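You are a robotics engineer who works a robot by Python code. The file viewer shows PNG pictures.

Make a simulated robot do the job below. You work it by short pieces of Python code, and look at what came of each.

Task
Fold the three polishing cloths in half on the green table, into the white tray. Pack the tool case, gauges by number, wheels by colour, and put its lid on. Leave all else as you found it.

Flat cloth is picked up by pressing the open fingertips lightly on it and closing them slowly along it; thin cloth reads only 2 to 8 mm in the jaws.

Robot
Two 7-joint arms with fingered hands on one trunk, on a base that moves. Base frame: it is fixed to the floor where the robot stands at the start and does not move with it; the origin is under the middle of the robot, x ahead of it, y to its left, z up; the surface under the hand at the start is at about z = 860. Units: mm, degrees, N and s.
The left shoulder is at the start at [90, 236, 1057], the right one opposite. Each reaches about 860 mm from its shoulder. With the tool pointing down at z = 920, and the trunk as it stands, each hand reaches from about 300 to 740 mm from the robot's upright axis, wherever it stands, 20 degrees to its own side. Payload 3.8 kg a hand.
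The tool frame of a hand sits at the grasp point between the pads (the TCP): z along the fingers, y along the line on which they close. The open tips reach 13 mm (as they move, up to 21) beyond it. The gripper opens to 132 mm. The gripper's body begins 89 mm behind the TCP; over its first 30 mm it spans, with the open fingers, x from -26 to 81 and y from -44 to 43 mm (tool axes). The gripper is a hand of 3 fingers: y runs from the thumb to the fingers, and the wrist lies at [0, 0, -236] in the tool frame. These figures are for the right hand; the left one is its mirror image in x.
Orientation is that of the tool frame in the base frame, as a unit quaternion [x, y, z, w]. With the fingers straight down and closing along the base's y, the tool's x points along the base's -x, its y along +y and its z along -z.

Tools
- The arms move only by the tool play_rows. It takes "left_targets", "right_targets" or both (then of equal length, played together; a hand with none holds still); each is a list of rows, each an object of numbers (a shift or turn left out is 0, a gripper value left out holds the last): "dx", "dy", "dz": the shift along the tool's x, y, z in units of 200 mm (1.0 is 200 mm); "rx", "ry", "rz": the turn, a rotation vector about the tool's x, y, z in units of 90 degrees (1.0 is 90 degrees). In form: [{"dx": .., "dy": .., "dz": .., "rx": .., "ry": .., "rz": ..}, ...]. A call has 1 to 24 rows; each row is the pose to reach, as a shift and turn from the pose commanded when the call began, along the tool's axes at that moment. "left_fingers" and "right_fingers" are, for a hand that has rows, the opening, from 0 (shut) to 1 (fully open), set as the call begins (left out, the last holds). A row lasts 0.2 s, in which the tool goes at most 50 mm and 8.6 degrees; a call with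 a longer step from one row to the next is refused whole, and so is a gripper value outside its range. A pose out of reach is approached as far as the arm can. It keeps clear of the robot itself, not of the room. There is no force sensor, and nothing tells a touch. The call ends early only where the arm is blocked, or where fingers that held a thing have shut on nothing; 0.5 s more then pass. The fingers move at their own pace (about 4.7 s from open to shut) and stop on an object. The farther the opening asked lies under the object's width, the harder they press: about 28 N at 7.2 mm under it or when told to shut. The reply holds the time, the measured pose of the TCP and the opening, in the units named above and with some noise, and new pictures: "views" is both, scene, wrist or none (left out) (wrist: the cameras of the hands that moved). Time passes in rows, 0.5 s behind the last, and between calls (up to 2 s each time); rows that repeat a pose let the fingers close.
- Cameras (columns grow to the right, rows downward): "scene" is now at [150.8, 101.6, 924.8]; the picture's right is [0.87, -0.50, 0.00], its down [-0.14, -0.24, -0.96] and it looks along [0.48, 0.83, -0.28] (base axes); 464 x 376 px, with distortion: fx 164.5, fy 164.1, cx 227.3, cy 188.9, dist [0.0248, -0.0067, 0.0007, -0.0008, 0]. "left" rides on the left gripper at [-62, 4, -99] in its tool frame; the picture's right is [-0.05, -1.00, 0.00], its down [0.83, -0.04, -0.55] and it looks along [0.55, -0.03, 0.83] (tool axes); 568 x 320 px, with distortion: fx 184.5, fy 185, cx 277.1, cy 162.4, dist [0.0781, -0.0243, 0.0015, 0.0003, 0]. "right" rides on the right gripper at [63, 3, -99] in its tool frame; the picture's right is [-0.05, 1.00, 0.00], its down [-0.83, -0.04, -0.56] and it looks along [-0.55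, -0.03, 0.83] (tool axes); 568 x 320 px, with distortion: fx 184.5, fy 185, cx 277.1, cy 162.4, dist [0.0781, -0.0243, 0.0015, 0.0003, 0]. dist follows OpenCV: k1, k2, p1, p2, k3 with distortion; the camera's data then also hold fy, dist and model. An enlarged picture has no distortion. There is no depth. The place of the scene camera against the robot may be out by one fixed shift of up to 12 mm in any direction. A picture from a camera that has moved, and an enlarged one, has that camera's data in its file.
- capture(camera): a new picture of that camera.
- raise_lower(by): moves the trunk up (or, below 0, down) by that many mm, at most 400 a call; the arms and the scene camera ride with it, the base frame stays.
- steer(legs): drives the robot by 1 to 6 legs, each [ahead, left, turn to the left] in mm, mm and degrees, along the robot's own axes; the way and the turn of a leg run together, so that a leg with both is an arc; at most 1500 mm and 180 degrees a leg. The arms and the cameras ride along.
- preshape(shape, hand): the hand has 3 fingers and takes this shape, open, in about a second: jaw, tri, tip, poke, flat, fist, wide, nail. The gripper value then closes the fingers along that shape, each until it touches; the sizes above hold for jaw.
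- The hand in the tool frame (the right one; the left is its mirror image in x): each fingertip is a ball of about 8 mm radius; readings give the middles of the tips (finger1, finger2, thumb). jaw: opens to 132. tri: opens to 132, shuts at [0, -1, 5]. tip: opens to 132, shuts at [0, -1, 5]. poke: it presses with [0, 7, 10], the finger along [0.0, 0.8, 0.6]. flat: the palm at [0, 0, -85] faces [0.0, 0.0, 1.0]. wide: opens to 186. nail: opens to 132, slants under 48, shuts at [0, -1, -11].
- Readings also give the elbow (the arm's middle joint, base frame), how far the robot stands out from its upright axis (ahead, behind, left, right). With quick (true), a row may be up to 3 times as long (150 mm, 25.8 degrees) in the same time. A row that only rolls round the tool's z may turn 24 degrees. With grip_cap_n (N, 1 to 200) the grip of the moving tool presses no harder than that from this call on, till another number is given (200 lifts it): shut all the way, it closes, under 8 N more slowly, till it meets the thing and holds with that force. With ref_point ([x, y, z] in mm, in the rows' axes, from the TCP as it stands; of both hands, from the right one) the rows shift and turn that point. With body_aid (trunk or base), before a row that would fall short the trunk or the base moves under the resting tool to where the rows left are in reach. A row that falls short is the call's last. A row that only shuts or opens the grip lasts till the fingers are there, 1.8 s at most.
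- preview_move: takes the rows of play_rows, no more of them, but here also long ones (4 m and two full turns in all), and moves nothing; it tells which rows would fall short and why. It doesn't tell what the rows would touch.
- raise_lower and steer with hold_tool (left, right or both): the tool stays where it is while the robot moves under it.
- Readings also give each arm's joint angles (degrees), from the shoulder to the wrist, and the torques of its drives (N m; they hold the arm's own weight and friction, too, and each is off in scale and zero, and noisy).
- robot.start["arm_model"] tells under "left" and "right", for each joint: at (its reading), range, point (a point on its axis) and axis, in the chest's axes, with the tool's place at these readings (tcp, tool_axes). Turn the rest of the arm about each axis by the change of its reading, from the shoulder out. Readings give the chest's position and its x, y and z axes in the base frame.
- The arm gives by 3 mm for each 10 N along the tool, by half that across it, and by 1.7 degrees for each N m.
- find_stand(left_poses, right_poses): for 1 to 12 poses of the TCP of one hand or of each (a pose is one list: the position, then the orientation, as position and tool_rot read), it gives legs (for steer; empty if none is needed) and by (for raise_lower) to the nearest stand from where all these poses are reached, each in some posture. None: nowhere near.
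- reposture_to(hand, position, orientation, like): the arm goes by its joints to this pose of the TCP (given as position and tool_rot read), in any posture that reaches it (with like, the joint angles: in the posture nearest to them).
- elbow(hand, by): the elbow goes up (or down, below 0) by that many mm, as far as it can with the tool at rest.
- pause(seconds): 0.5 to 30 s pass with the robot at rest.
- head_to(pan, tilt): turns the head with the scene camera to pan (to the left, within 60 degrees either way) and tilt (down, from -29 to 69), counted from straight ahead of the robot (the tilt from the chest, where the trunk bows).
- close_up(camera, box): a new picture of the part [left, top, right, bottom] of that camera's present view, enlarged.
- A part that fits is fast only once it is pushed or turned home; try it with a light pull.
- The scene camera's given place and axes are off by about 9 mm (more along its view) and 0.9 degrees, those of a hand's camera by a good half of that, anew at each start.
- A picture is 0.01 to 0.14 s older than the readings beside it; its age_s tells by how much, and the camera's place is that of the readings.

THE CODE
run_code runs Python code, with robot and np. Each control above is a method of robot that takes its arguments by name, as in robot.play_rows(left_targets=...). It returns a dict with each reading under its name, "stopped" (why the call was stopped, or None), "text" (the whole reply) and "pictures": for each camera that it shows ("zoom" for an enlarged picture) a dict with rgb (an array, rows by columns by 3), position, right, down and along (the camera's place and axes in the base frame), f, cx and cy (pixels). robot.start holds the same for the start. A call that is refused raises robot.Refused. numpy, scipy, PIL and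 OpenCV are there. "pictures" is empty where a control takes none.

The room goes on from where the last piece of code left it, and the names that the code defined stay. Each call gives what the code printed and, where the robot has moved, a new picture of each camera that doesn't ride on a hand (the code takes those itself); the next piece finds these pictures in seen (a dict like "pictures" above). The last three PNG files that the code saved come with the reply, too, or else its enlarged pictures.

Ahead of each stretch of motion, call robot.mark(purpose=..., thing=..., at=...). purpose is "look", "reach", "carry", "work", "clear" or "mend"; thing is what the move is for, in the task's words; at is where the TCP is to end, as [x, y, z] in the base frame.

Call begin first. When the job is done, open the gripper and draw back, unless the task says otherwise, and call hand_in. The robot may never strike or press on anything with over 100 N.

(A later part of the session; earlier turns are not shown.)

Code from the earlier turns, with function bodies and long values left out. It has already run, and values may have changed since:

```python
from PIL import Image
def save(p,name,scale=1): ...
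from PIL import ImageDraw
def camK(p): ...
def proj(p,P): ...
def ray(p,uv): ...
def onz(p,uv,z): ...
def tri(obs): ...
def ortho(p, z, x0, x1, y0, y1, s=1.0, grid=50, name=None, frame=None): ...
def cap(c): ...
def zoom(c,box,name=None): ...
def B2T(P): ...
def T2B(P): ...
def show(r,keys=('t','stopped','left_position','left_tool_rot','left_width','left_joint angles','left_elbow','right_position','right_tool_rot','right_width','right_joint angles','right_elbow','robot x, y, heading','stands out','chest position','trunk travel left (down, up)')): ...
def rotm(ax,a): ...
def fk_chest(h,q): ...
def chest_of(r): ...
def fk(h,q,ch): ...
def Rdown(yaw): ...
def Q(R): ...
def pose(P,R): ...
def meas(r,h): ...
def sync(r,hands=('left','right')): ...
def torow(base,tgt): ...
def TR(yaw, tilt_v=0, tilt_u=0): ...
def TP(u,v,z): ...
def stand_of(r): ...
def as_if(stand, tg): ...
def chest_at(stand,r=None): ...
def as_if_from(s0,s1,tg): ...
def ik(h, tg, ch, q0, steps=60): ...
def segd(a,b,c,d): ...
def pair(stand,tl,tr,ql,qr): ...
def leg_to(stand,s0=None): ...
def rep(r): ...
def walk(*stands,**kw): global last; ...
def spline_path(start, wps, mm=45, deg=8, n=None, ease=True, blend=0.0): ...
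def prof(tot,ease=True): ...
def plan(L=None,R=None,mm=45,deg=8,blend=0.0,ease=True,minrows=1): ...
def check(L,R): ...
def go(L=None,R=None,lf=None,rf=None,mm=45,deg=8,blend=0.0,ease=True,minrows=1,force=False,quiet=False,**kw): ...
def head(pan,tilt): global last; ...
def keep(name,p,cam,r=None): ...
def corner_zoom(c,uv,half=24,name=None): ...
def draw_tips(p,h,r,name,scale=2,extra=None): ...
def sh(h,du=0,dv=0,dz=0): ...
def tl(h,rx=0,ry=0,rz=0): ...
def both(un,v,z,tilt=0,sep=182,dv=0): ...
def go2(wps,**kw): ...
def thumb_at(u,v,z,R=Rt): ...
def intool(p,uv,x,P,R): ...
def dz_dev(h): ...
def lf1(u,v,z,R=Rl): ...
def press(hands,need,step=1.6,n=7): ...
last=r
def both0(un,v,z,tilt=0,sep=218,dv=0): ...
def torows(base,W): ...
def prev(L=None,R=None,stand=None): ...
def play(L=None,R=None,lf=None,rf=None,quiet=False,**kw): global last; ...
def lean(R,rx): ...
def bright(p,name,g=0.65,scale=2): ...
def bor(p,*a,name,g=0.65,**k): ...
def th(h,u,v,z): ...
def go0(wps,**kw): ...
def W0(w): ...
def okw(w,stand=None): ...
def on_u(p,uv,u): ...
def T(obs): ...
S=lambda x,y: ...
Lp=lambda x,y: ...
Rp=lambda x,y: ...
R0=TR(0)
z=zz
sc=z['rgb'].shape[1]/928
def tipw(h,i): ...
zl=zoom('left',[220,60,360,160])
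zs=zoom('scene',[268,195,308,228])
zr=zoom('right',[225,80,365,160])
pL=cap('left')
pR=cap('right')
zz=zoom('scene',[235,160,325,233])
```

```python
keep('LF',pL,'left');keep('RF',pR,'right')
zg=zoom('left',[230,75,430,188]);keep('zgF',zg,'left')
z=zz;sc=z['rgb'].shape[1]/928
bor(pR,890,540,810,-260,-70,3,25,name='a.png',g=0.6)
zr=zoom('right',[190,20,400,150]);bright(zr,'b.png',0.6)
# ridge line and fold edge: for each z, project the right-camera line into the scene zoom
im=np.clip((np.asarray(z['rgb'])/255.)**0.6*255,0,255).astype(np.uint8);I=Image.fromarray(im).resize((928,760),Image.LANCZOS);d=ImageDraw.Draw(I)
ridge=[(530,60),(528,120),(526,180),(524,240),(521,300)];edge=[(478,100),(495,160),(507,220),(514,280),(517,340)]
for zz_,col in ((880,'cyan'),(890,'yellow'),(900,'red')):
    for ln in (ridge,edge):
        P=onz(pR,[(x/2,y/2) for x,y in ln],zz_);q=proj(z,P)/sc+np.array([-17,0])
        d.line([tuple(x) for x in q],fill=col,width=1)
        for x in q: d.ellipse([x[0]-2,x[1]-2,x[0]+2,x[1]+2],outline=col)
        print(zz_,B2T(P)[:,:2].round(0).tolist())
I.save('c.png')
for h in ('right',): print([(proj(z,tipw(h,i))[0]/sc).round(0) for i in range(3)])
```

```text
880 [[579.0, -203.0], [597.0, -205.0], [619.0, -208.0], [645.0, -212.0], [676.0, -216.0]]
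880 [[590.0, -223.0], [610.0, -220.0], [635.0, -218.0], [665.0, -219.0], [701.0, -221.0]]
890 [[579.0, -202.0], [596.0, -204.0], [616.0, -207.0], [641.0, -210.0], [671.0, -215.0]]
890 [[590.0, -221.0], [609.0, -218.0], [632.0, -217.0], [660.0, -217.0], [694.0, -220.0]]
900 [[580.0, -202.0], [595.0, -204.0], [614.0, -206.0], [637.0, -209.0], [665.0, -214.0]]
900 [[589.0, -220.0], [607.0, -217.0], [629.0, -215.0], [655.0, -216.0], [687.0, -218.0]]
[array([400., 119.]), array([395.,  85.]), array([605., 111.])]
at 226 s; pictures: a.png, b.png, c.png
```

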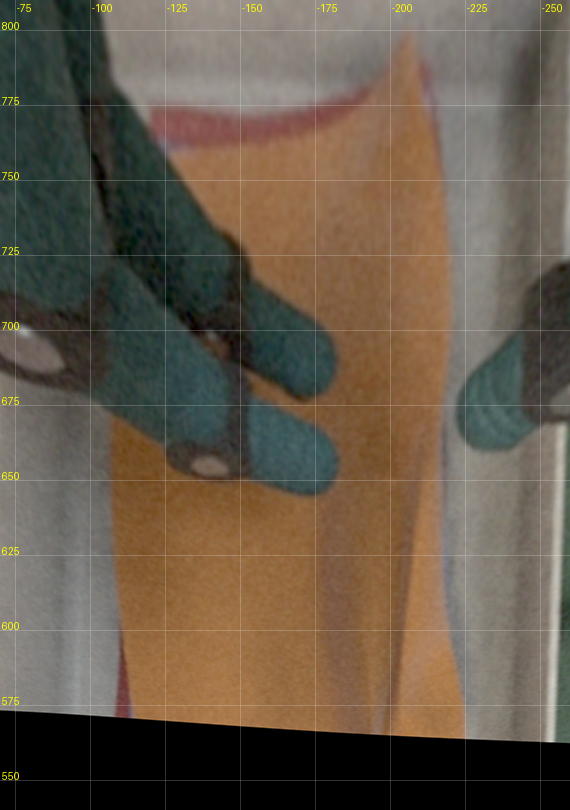

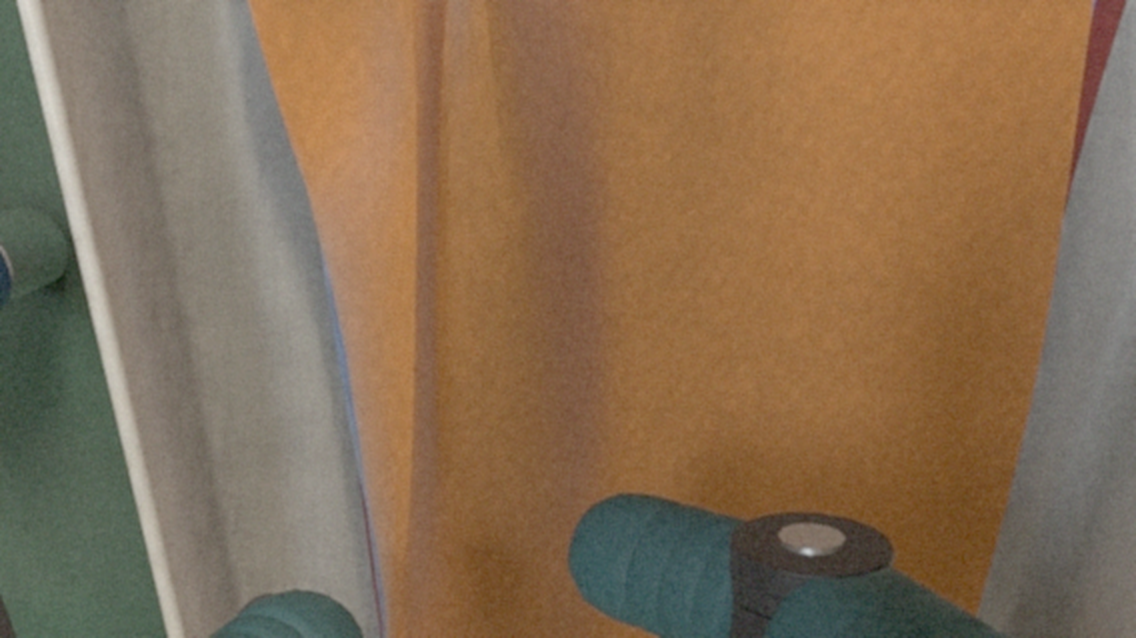

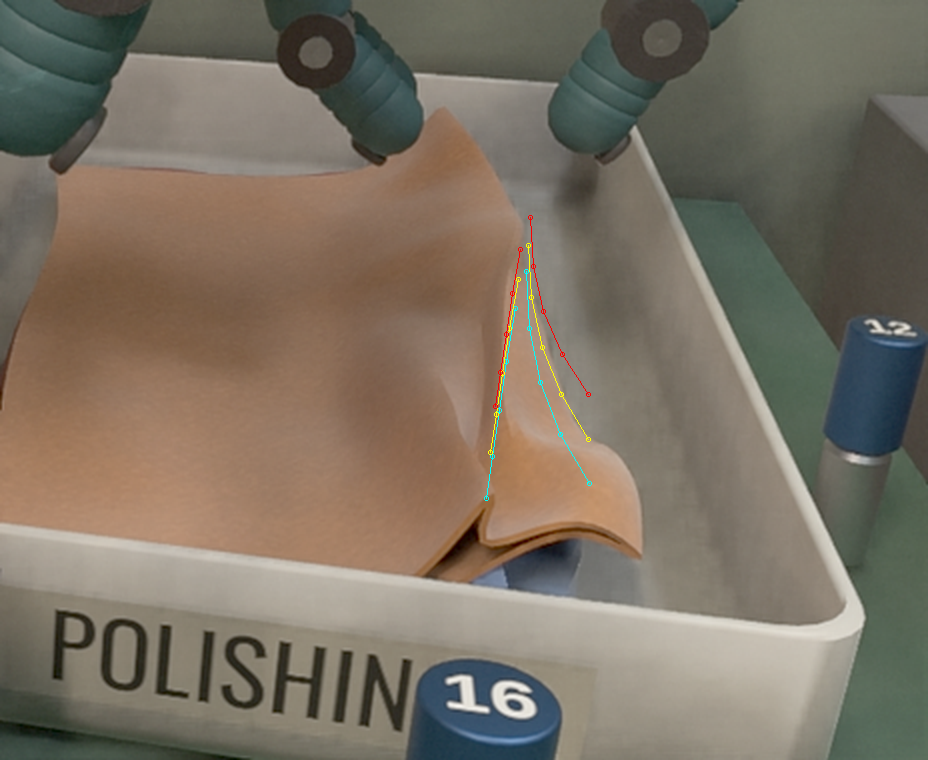

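```python
go(R=[(TP(622,-194,925),R0),(TP(620,-194,899),R0)],mm=20,blend=0.4,quiet=True)
z0=zoom('scene',[250,165,320,222]);bright(z0,'a.png',0.7)
play(R=[(TP(620,v,899),R0) for v in (-196,-198.5,-201,-203,-204.5,-205)],rf=0.0,grip_cap_n=10)
print(last['right_fingertips'])
z1=zoom('scene',[250,165,320,222]);bright(z1,'b.png',0.7)
zr=zoom('right',[190,70,370,190]);bright(zr,'c.png',0.6)
```

```text
t 228.7 stopped None stand [  67.6 -246.4   35.2] chest [ 158.1 -204.8 1174.5] head [-21.9, 23.9]
  left [ 461.4 -100.3  994.2] cmd [ 462. -100.  995.] yaw 0.0 zax [ 0.  0. -1.] w 40.3 elbow [ 245.  103. 1274.] q [116  21 -86  83 -73  80 -41]
  right [ 619.7 -205.   899.3] cmd [ 620. -205.  899.] yaw -0.2 zax [ 0.  0. -1.] w 0.0 elbow [ 548. -472. 1251.] q [  99   71 -101  100  100  -66   -9]
[[12.3, 2.8, 5.9], [-11.6, 5.3, 7.1], [-0.2, -6.7, 6.3]]
at 229 s; pictures: scene, a.png, b.png, c.png
```

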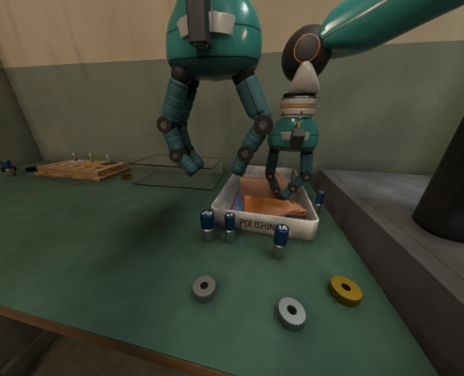

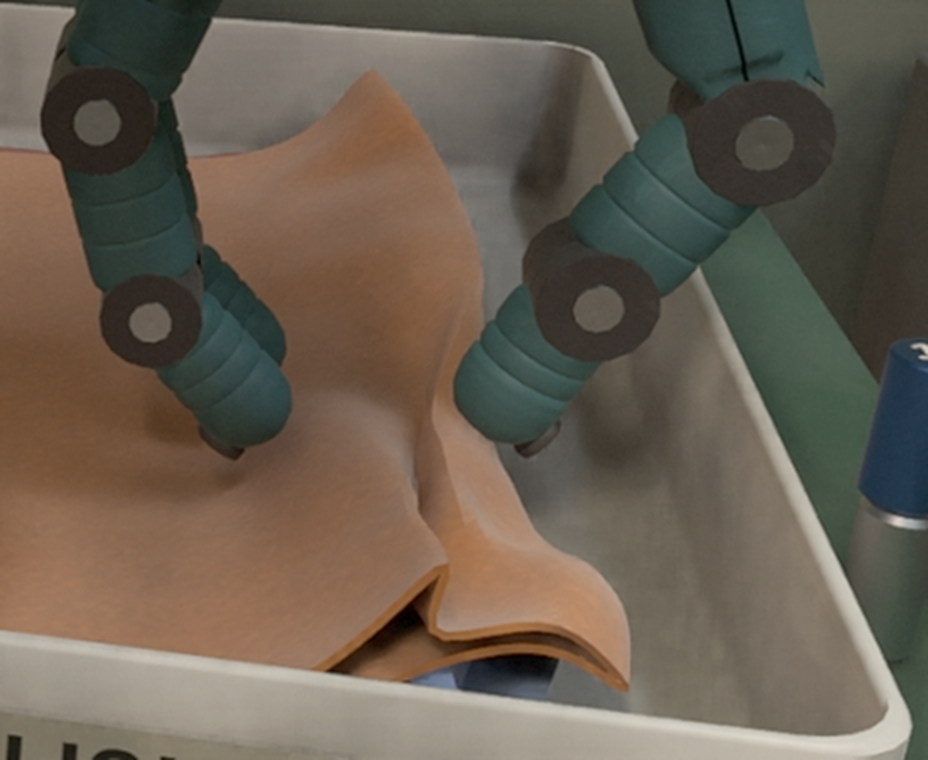

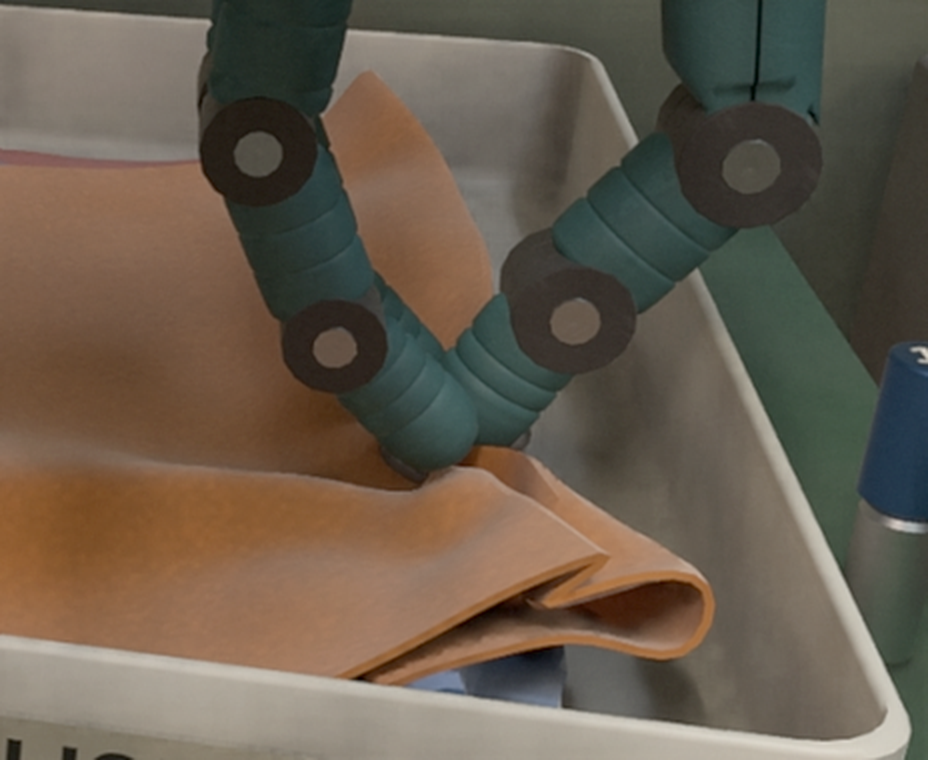

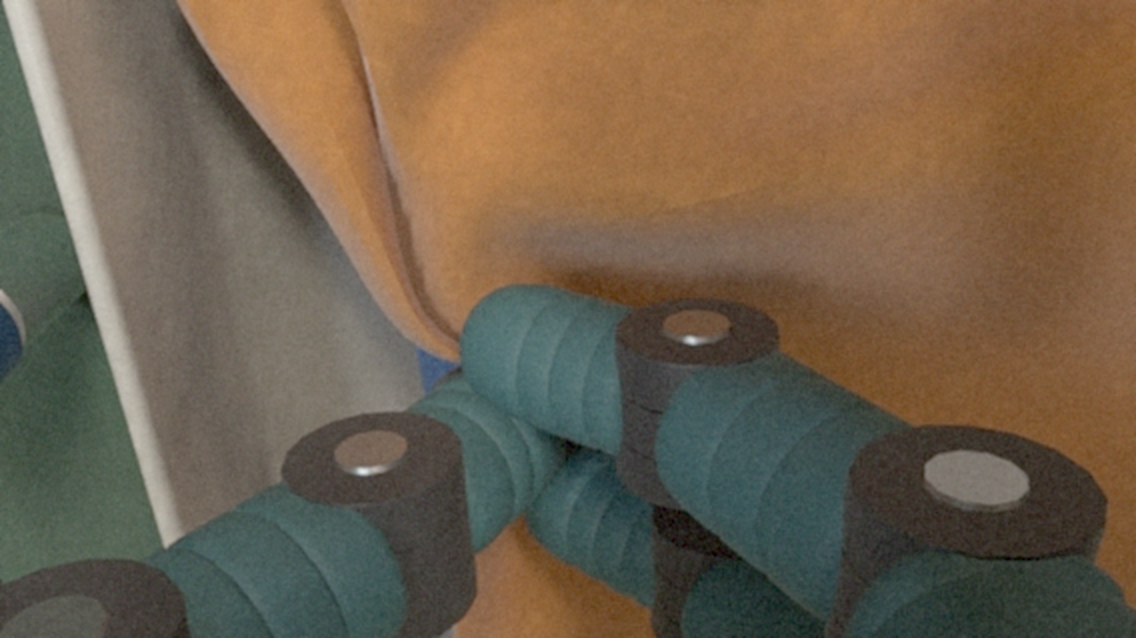

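```python
pL=cap('left');pR=cap('right')
zl=zoom('left',[250,0,470,100]);bright(zl,'a.png',0.8);bright(pR,'b.png',0.7)
zz=zoom('scene',[225,158,325,239]);bright(zz,'c.png',0.7)
```

```text
at 229 s; pictures: a.png, b.png, c.png
```

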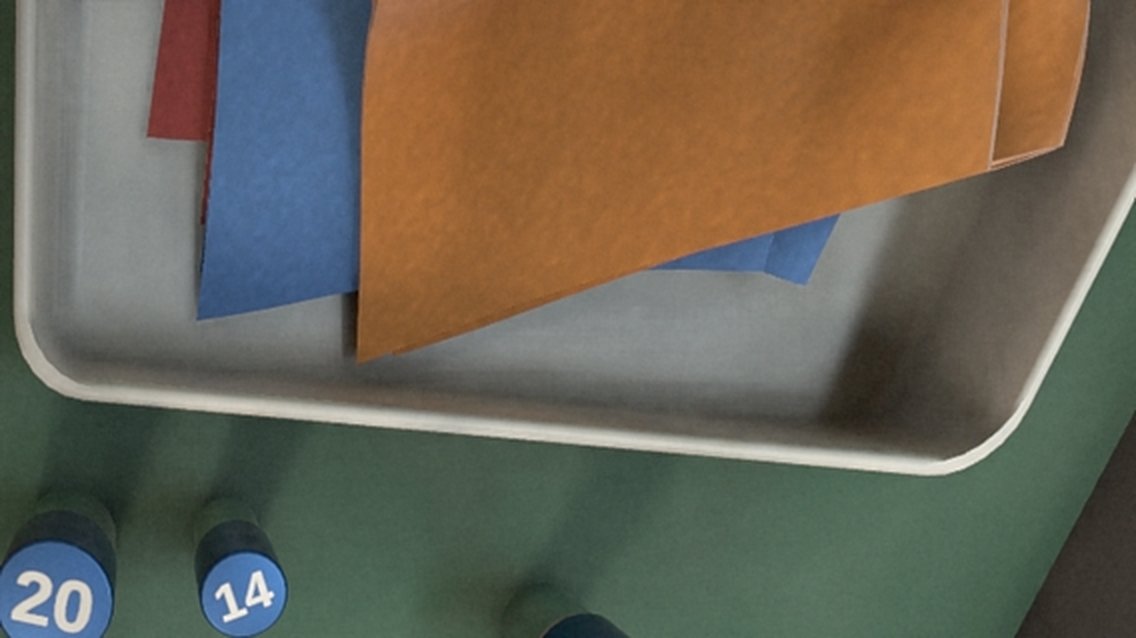

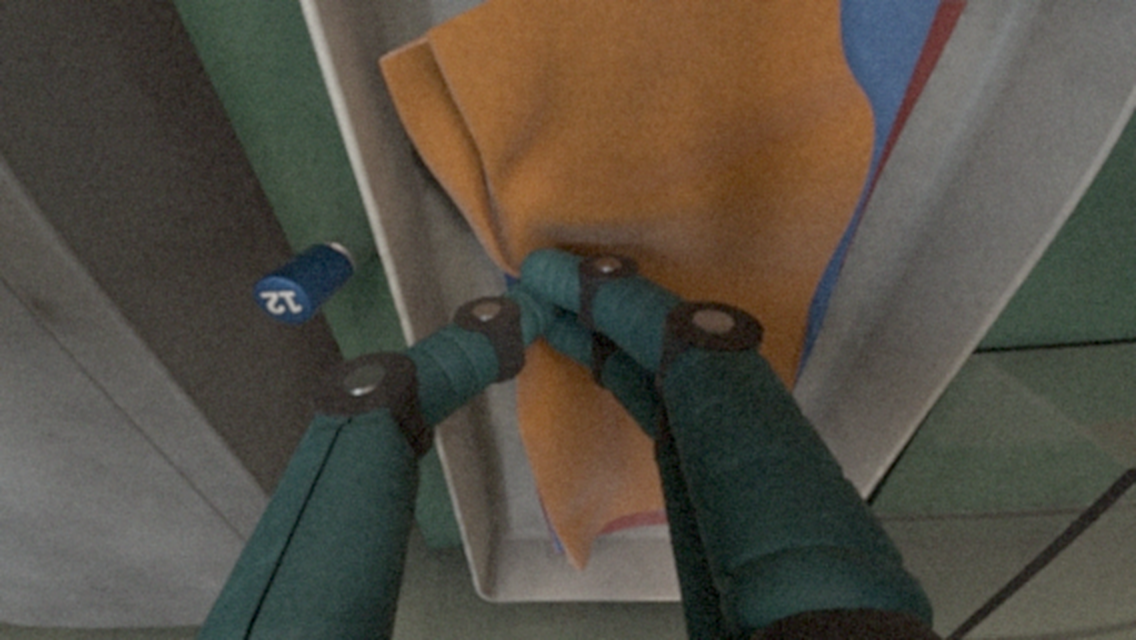

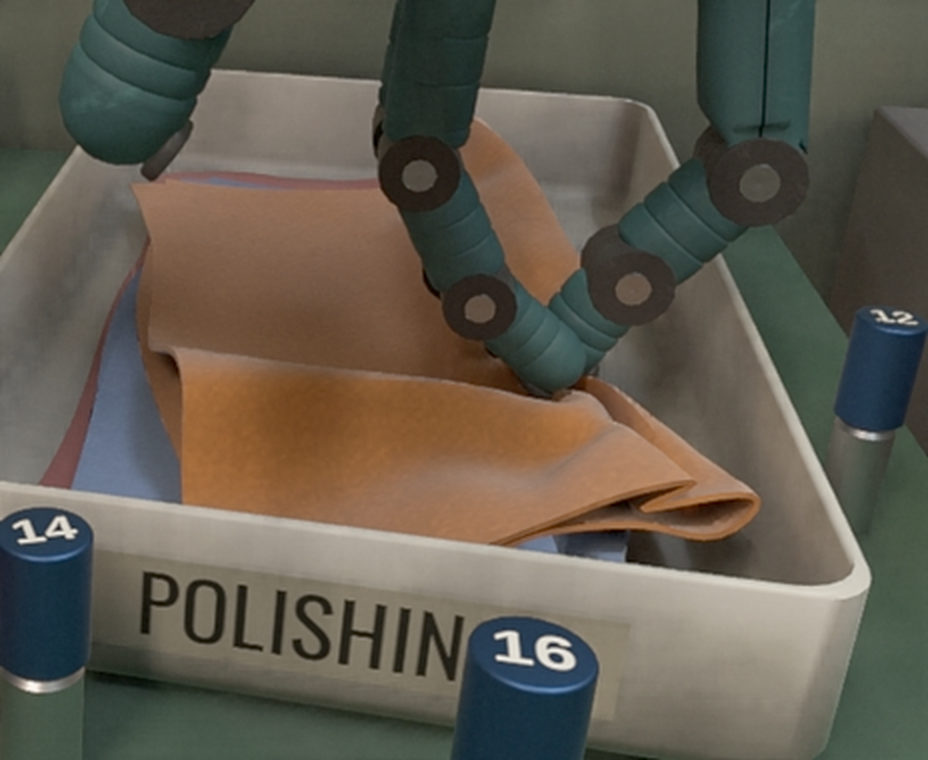

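```python
go(R=[(TP(620,-205,922),R0),(TP(655,-195,955),R0)],mm=20,blend=0.4)
pL=cap('left');pR=cap('right')
zl=zoom('left',[250,0,470,100]);bright(zl,'a.png',0.8);bright(pR,'b.png',0.7)
zz=zoom('scene',[225,158,325,239]);bright(zz,'c.png',0.7)
```

```text
t 230.5 stopped None stand [  67.5 -246.5   35.2] chest [ 158.1 -204.7 1174.5] head [-21.9, 23.9]
  left [ 461.4 -100.2  994.3] cmd [ 462. -100.  995.] yaw 0.0 zax [ 0.  0. -1.] w 40.3 elbow [ 245.  103. 1274.] q [116  21 -86  83 -73  80 -41]
  right [ 655.1 -195.1  955. ] cmd [ 655. -195.  955.] yaw -0.2 zax [-0.  0. -1.] w 0.0 elbow [ 546. -464. 1265.] q [103  71 -97  91 105 -74 -16]
at 231 s; pictures: scene, a.png, b.png, c.png
```

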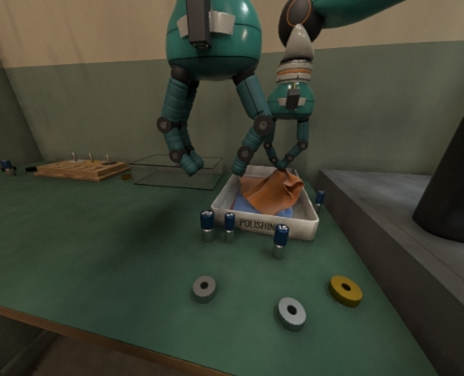

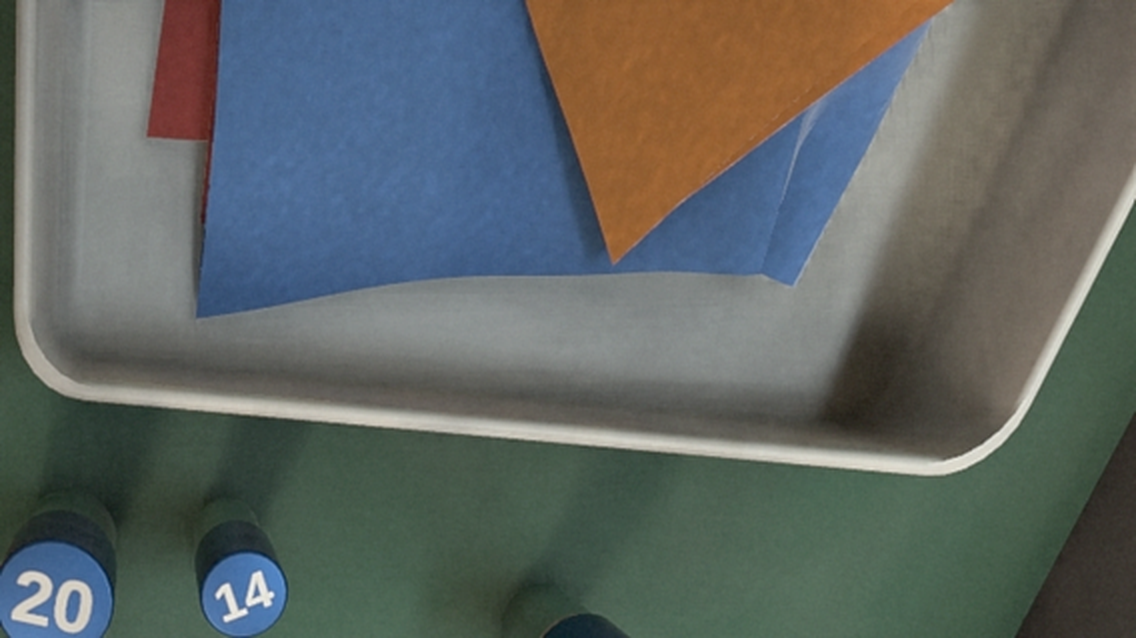

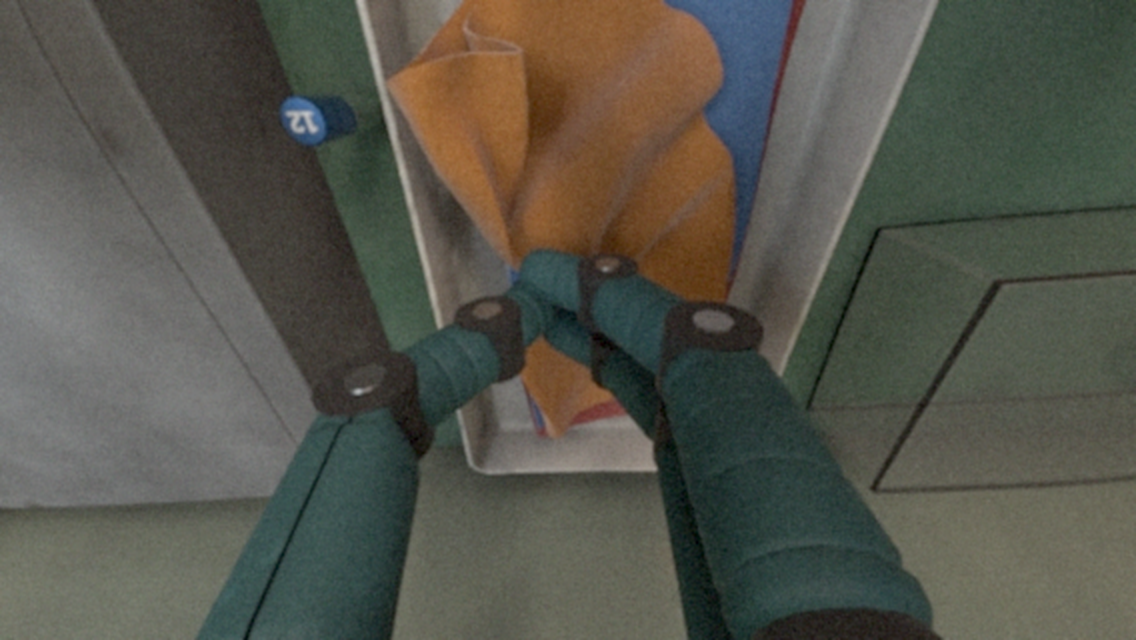

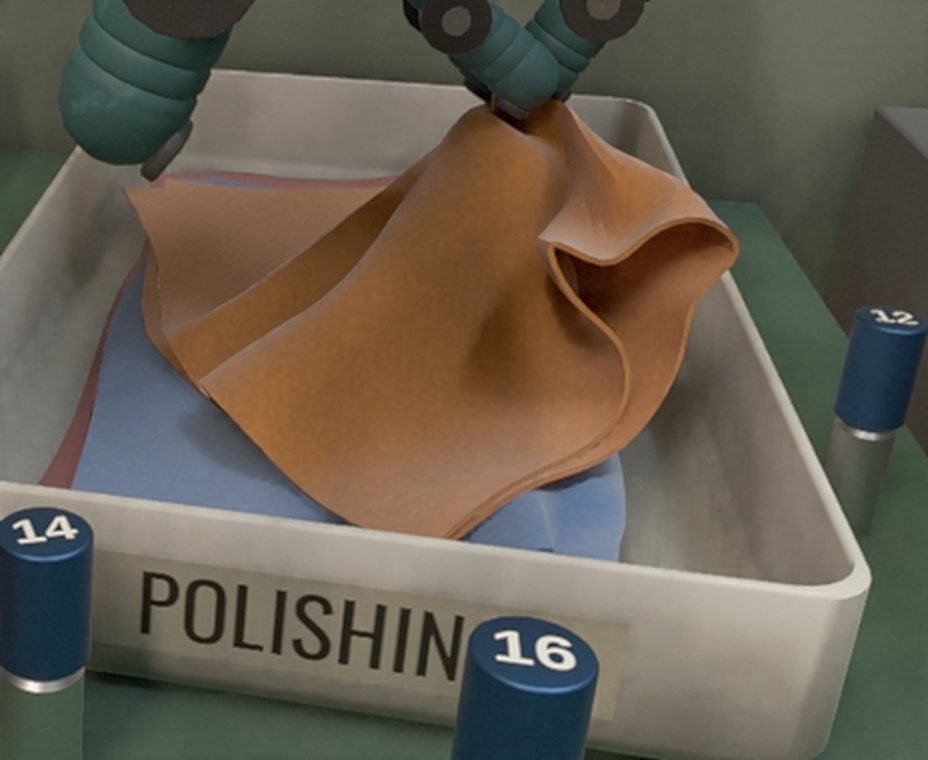

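```python
zs=zoom('scene',[262,163,314,206]);bright(zs,'a.png',0.7)
zr=zoom('right',[180,0,320,80]);bright(zr,'b.png',0.6)
z=zz;sc=z['rgb'].shape[1]/928
S=lambda x,y:(z,((x+17)*sc,y*sc))
Lp=lambda x,y:(pL,(x/2-.25,y/2-.25)); Rp=lambda x,y:(pR,(x/2-.25,y/2-.25))
print('tip',T([S(737,250),Rp(390,82)]),'cusp',T([S(543,241),Rp(523,50)]),'bend',T([S(628,375),Rp(466,22)]),'g12',T([S(891,318),Rp(303,122)]))
print('corner',B2T(onz(zl,[(615/2,263/2)],877)[0]))
print(last['right_fingertips'])
```

```text
tip (array([ 592.9, -237.5,  929.9]), [0.9, 0.9]) cusp (array([ 587.7, -199.3,  930.5]), [0.0, 0.0]) bend (array([ 579.3, -218.3,  905.3]), [0.8, 0.8]) g12 (array([ 602.6, -273.6,  913.8]), [0.1, 0.1])
corner [ 525.6 -182.3  877. ]
[[12.4, 0.5, 3.4], [-11.6, 5.3, 7.1], [-0.4, -5.5, 5.1]]
at 231 s; pictures: a.png, b.png
```

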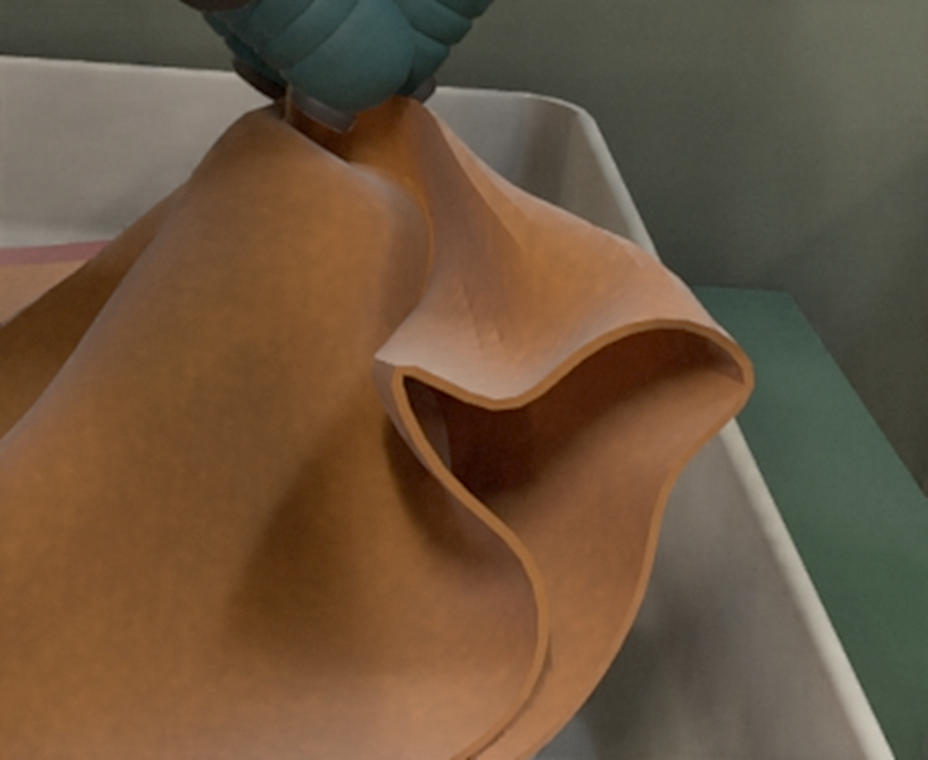

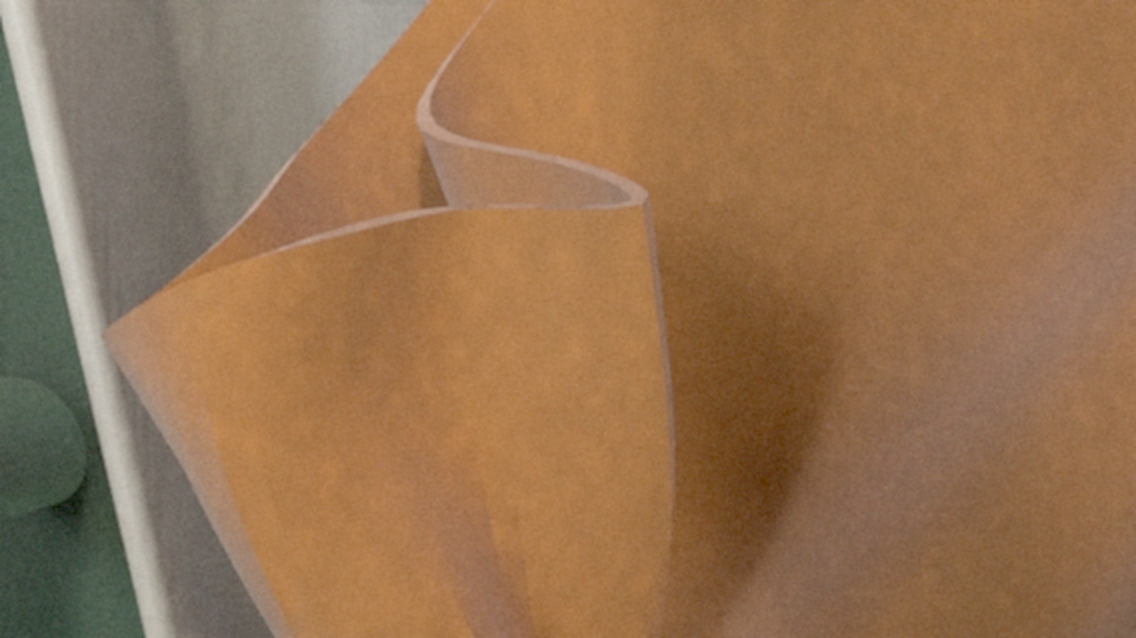

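```python
Rr=(TP(662,-172,963),TR(0,tilt_v=14))
for tv in (-35,-45,-55):
    for uu in (600,):
        Lp0=(TP(uu-45,-195,965),TR(0,tilt_v=tv));Lp1=(TP(uu,-195,932),TR(0,tilt_v=tv))
        r=prev([Lp0,Lp1],[Rr,Rr]);print(tv,uu,[x[:260] for x in r['text'].split('\n') if 'fingertips' not in x])
        pair(stand_of(last),Lp1,Rr,np.array(last['left_joint angles']),np.array(last['right_joint angles']))
```

```text
-35 600 ['every row is in reach']
  left err 0 [ 115.    3.  -96.   74. -110.   52.  -16.] elbow [ 281.   16. 1231.]
  right err 0 [100.  61. -95.  70. 120. -85. -31.] elbow [ 554. -415. 1246.]
  min arm-arm 73
-45 600 ['every row is in reach']
  left err 0 [ 114.    4. -100.   82. -129.   51.    2.] elbow [ 279.   26. 1229.]
  right err 0 [100.  61. -95.  70. 120. -85. -31.] elbow [ 554. -415. 1246.]
  min arm-arm 73
-55 600 ['every row is in reach']
  left err 0 [ 110.    4. -101.   88. -148.   56.   14.] elbow [ 279.   35. 1210.]
  right err 0 [100.  61. -95.  70. 120. -85. -31.] elbow [ 554. -415. 1246.]
  min arm-arm 73
at 231 s; pictures: scene
```

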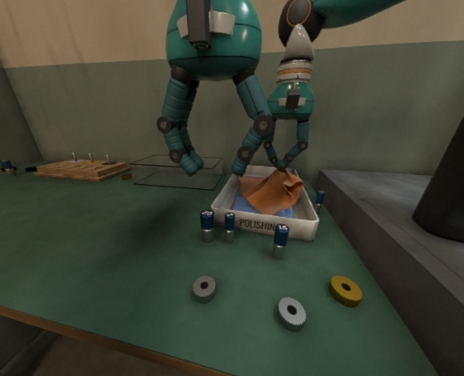

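```python
robot.mark(purpose='mend',thing='orange polishing cloth (take the near end of the fold)',at=[float(x) for x in TP(600,-195,932)])
q0=np.array(last['left_joint angles'])
for y in (90,-90):
    q,e,_=ik('left',(TP(470,-110,1000),TR(y)),chest_at(stand_of(last)),q0);print(y,e,q.round(0))
print(last["left joints allow a turn about the tool's z of"])
```

```text
90 0.053757010599576036 [122.  19. -94.  80. -64.  74.  45.]
-90 0.06280042277179602 [ 112.   18.  -79.   80.  -78.   86. -131.]
Traceback (most recent call last):
  File "code118", line 5, in <module>
    print(last["left joints allow a turn about the tool's z of"])
          ~~~~^^^^^^^^^^^^^^^^^^^^^^^^^^^^^^^^^^^^^^^^^^^^^^^^^^
KeyError: "left joints allow a turn about the tool's z of"
at 231 s; pictures: none, as the robot has not moved
```

```python
Lw=[(TP(466,-108,1002),TR(60)),(TP(474,-125,1003),TR(120,tilt_v=-5)),(TP(500,-160,998),TR(175,tilt_v=-15)),(TP(545,-190,978),TR(180,tilt_v=-22))]
Rw=[(TP(662,-172,963),TR(0,tilt_v=18))]
PL,PR=plan(Lw,Rw,mm=40,deg=16)
print(len(PL),check(PL,PR))
if check(PL,PR)[0]:
    play(PL,PR,lf=0.42,quick=True)
    pL=cap('left');pR=cap('right')
    bright(pL,'a.png',0.8);bright(pR,'b.png',0.7)
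    zz=zoom('scene',[215,130,335,227]);bright(zz,'c.png',0.7)
```

```text
14 (True, ['every row is in reach'])
t 234.0 stopped None stand [  67.6 -246.4   35.2] chest [ 157.9 -205.  1174.8] head [-21.9, 23.9]
  left [ 543.9 -190.4  977.8] cmd [ 545. -190.  978.] yaw 180.0 zax [ 0.4 -0.  -0.9] w 55.5 elbow [ 254.  -18. 1337.] q [ 136    5 -109   79  -69   44  150]
  right [ 661.8 -172.4  963.5] cmd [ 662. -172.  963.] yaw -0.0 zax [-0.3  0.  -1. ] w 0.0 elbow [ 555. -408. 1235.] q [ 98  60 -93  64 121 -89 -33]
at 234 s; pictures: scene, a.png, b.png, c.png
```

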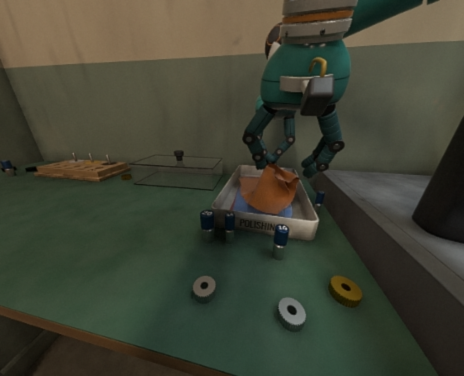

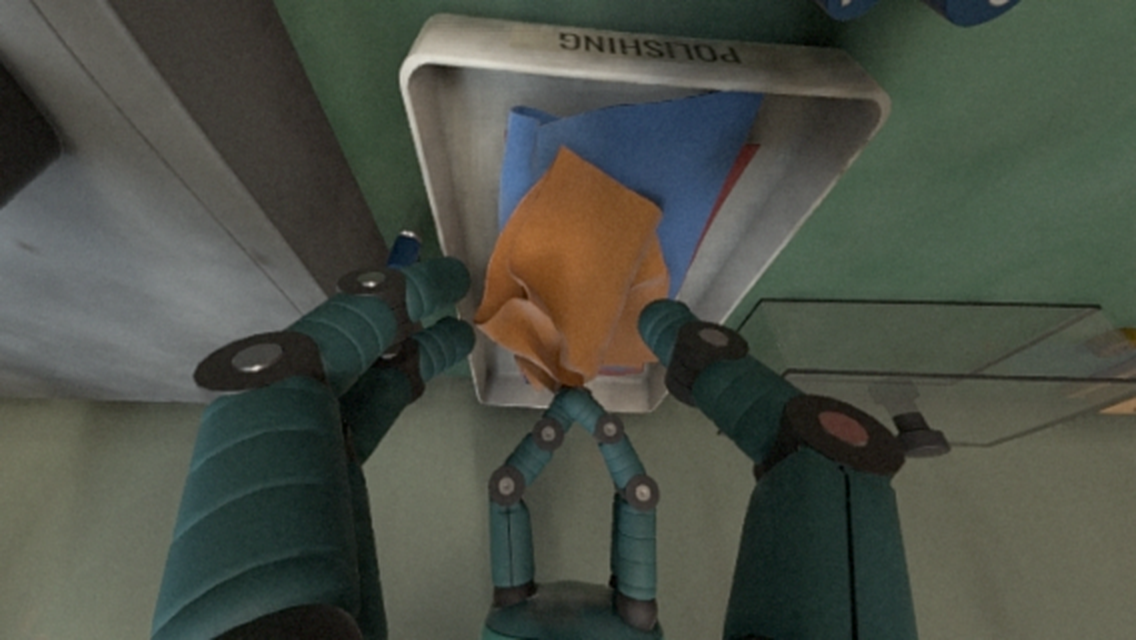

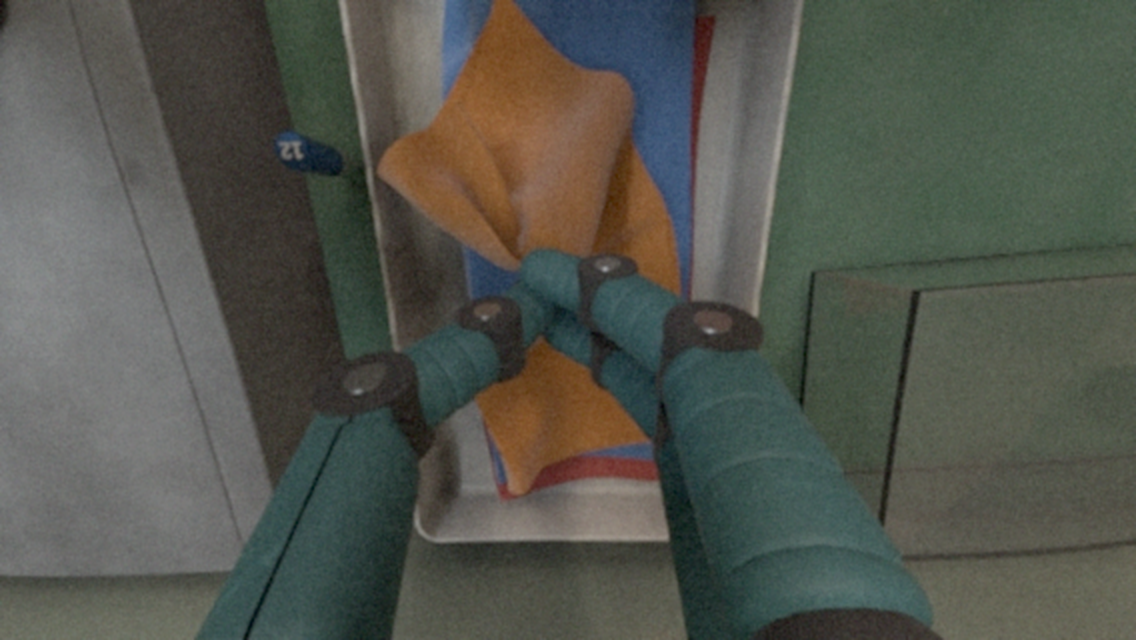

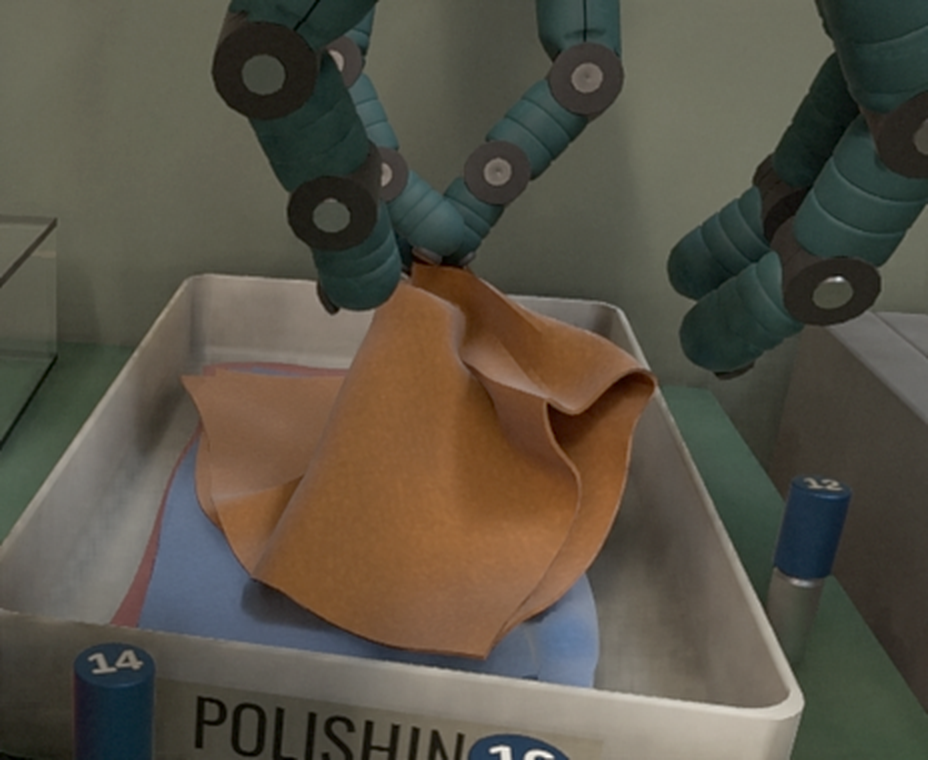

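```python
z=zz;sc=z['rgb'].shape[1]/928
S=lambda x,y:(z,((x+13)*sc,y*sc))
zl=zoom('left',[215,105,345,205]);bright(zl,'a.png',0.7)
zr=zoom('right',[175,30,325,140]);bright(zr,'b.png',0.6)
zs=zoom('scene',[262,158,314,201]);bright(zs,'c.png',0.7)
print('tip',T([S(656,380),Rp(380,170)]),T([Lp(475,321),Rp(380,170)]),'corner',T([S(487,658),Rp(505,-5),Lp(563,146)]))
print('cusp',T([S(546,403),Lp(528,298)]),'valley',T([S(570,413),Lp(508,302)]))
```

```text
tip (array([ 613.6, -231.8,  934.9]), [0.1, 0.1]) (array([ 613.7, -230.5,  935.7]), [0.8, 0.8]) corner (array([ 543.5, -189.1,  886.4]), [2.5, 1.3, 1.2])
cusp (array([ 593.8, -202. ,  933.4]), [0.7, 0.7]) valley (array([ 609.2, -212.1,  925.2]), [0.8, 0.8])
at 234 s; pictures: a.png, b.png, c.png
```

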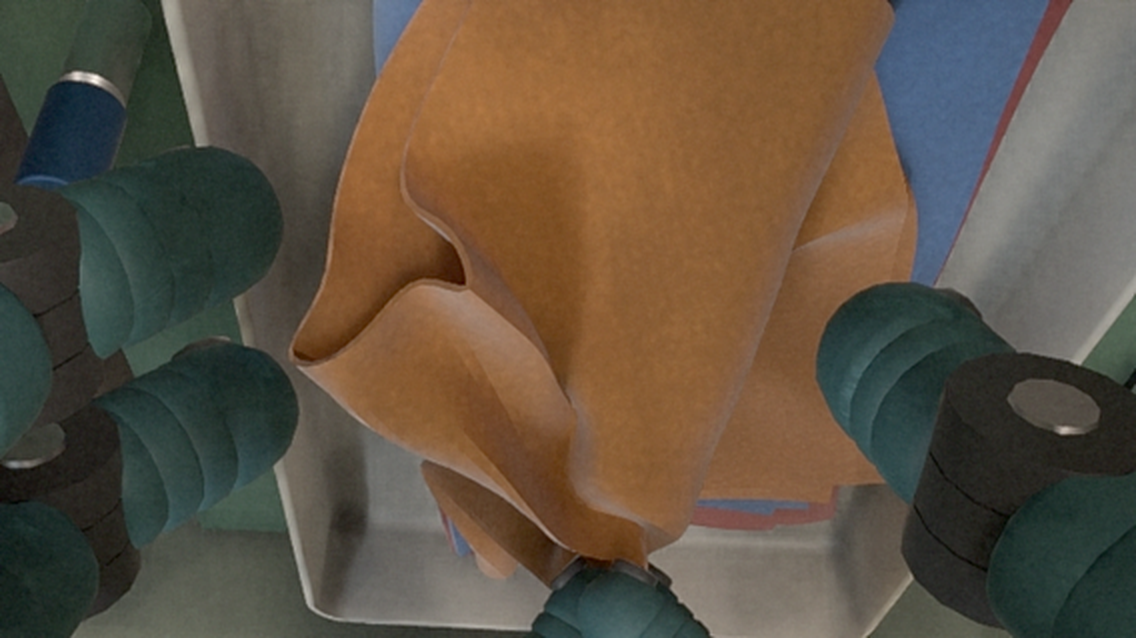

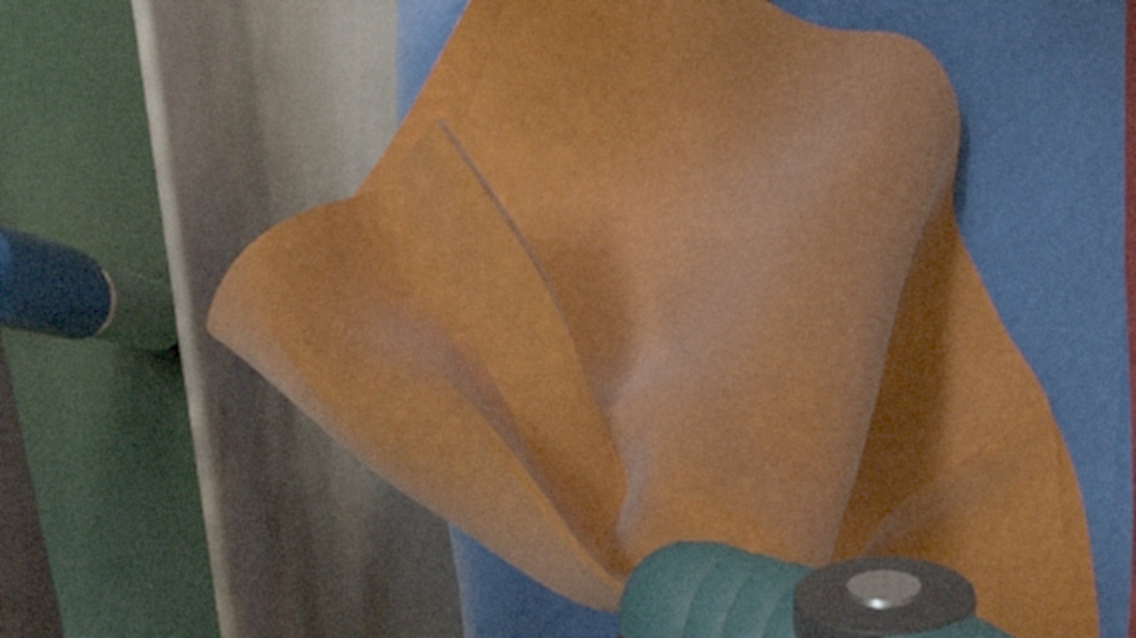

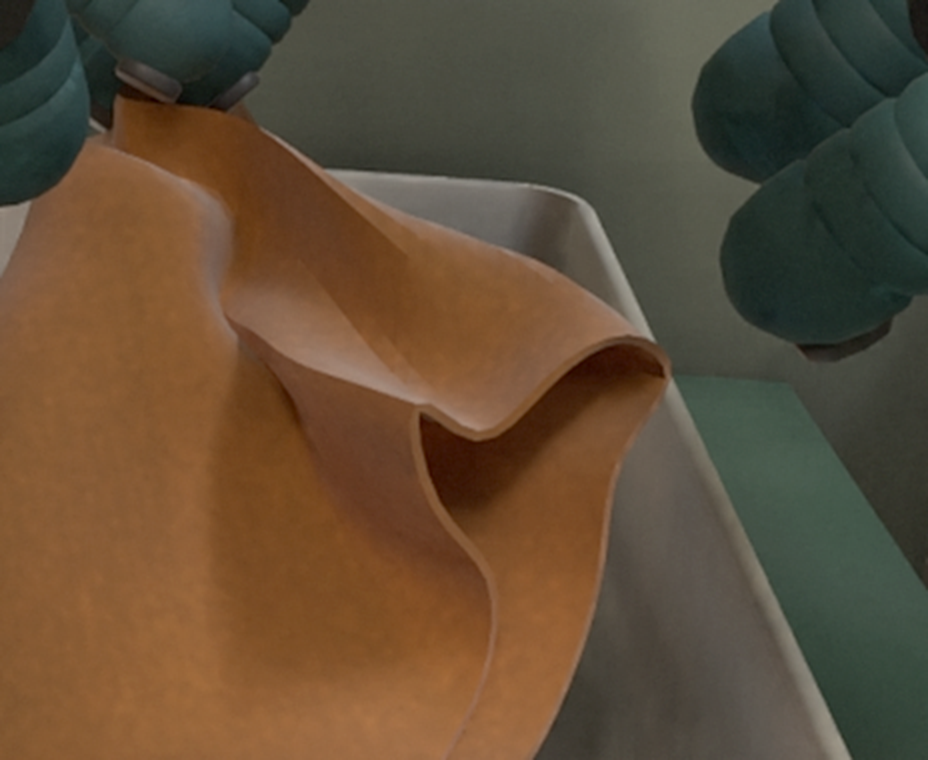

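```python
go(L=[(TP(560,-198,972),TR(190,tilt_v=-24))],R=[(TP(666,-178,961),TR(-32,tilt_v=16))],lf=0.34,mm=20)
pL=cap('left');pR=cap('right')
zl=zoom('left',[215,105,345,205]);bright(zl,'a.png',0.7)
zr=zoom('right',[175,30,365,140]);bright(zr,'b.png',0.6)
zs=zoom('scene',[245,152,315,209]);bright(zs,'c.png',0.7)
```

```text
t 235.6 stopped None stand [  67.6 -246.4   35.2] chest [ 158.  -205.2 1175. ] head [-21.9, 23.9]
  left [ 559.8 -198.5  971.6] cmd [ 560. -198.  972.] yaw -170.9 zax [ 0.4 -0.  -0.9] w 45.5 elbow [ 259.  -32. 1329.] q [ 136    2 -111   76  -68   42  160]
  right [ 666.  -178.1  961.1] cmd [ 666. -178.  961.] yaw -31.0 zax [-0.3  0.  -1. ] w 0.0 elbow [ 553. -413. 1246.] q [100  61 -97  67 122 -86  -2]
at 236 s; pictures: scene, a.png, b.png, c.png
```

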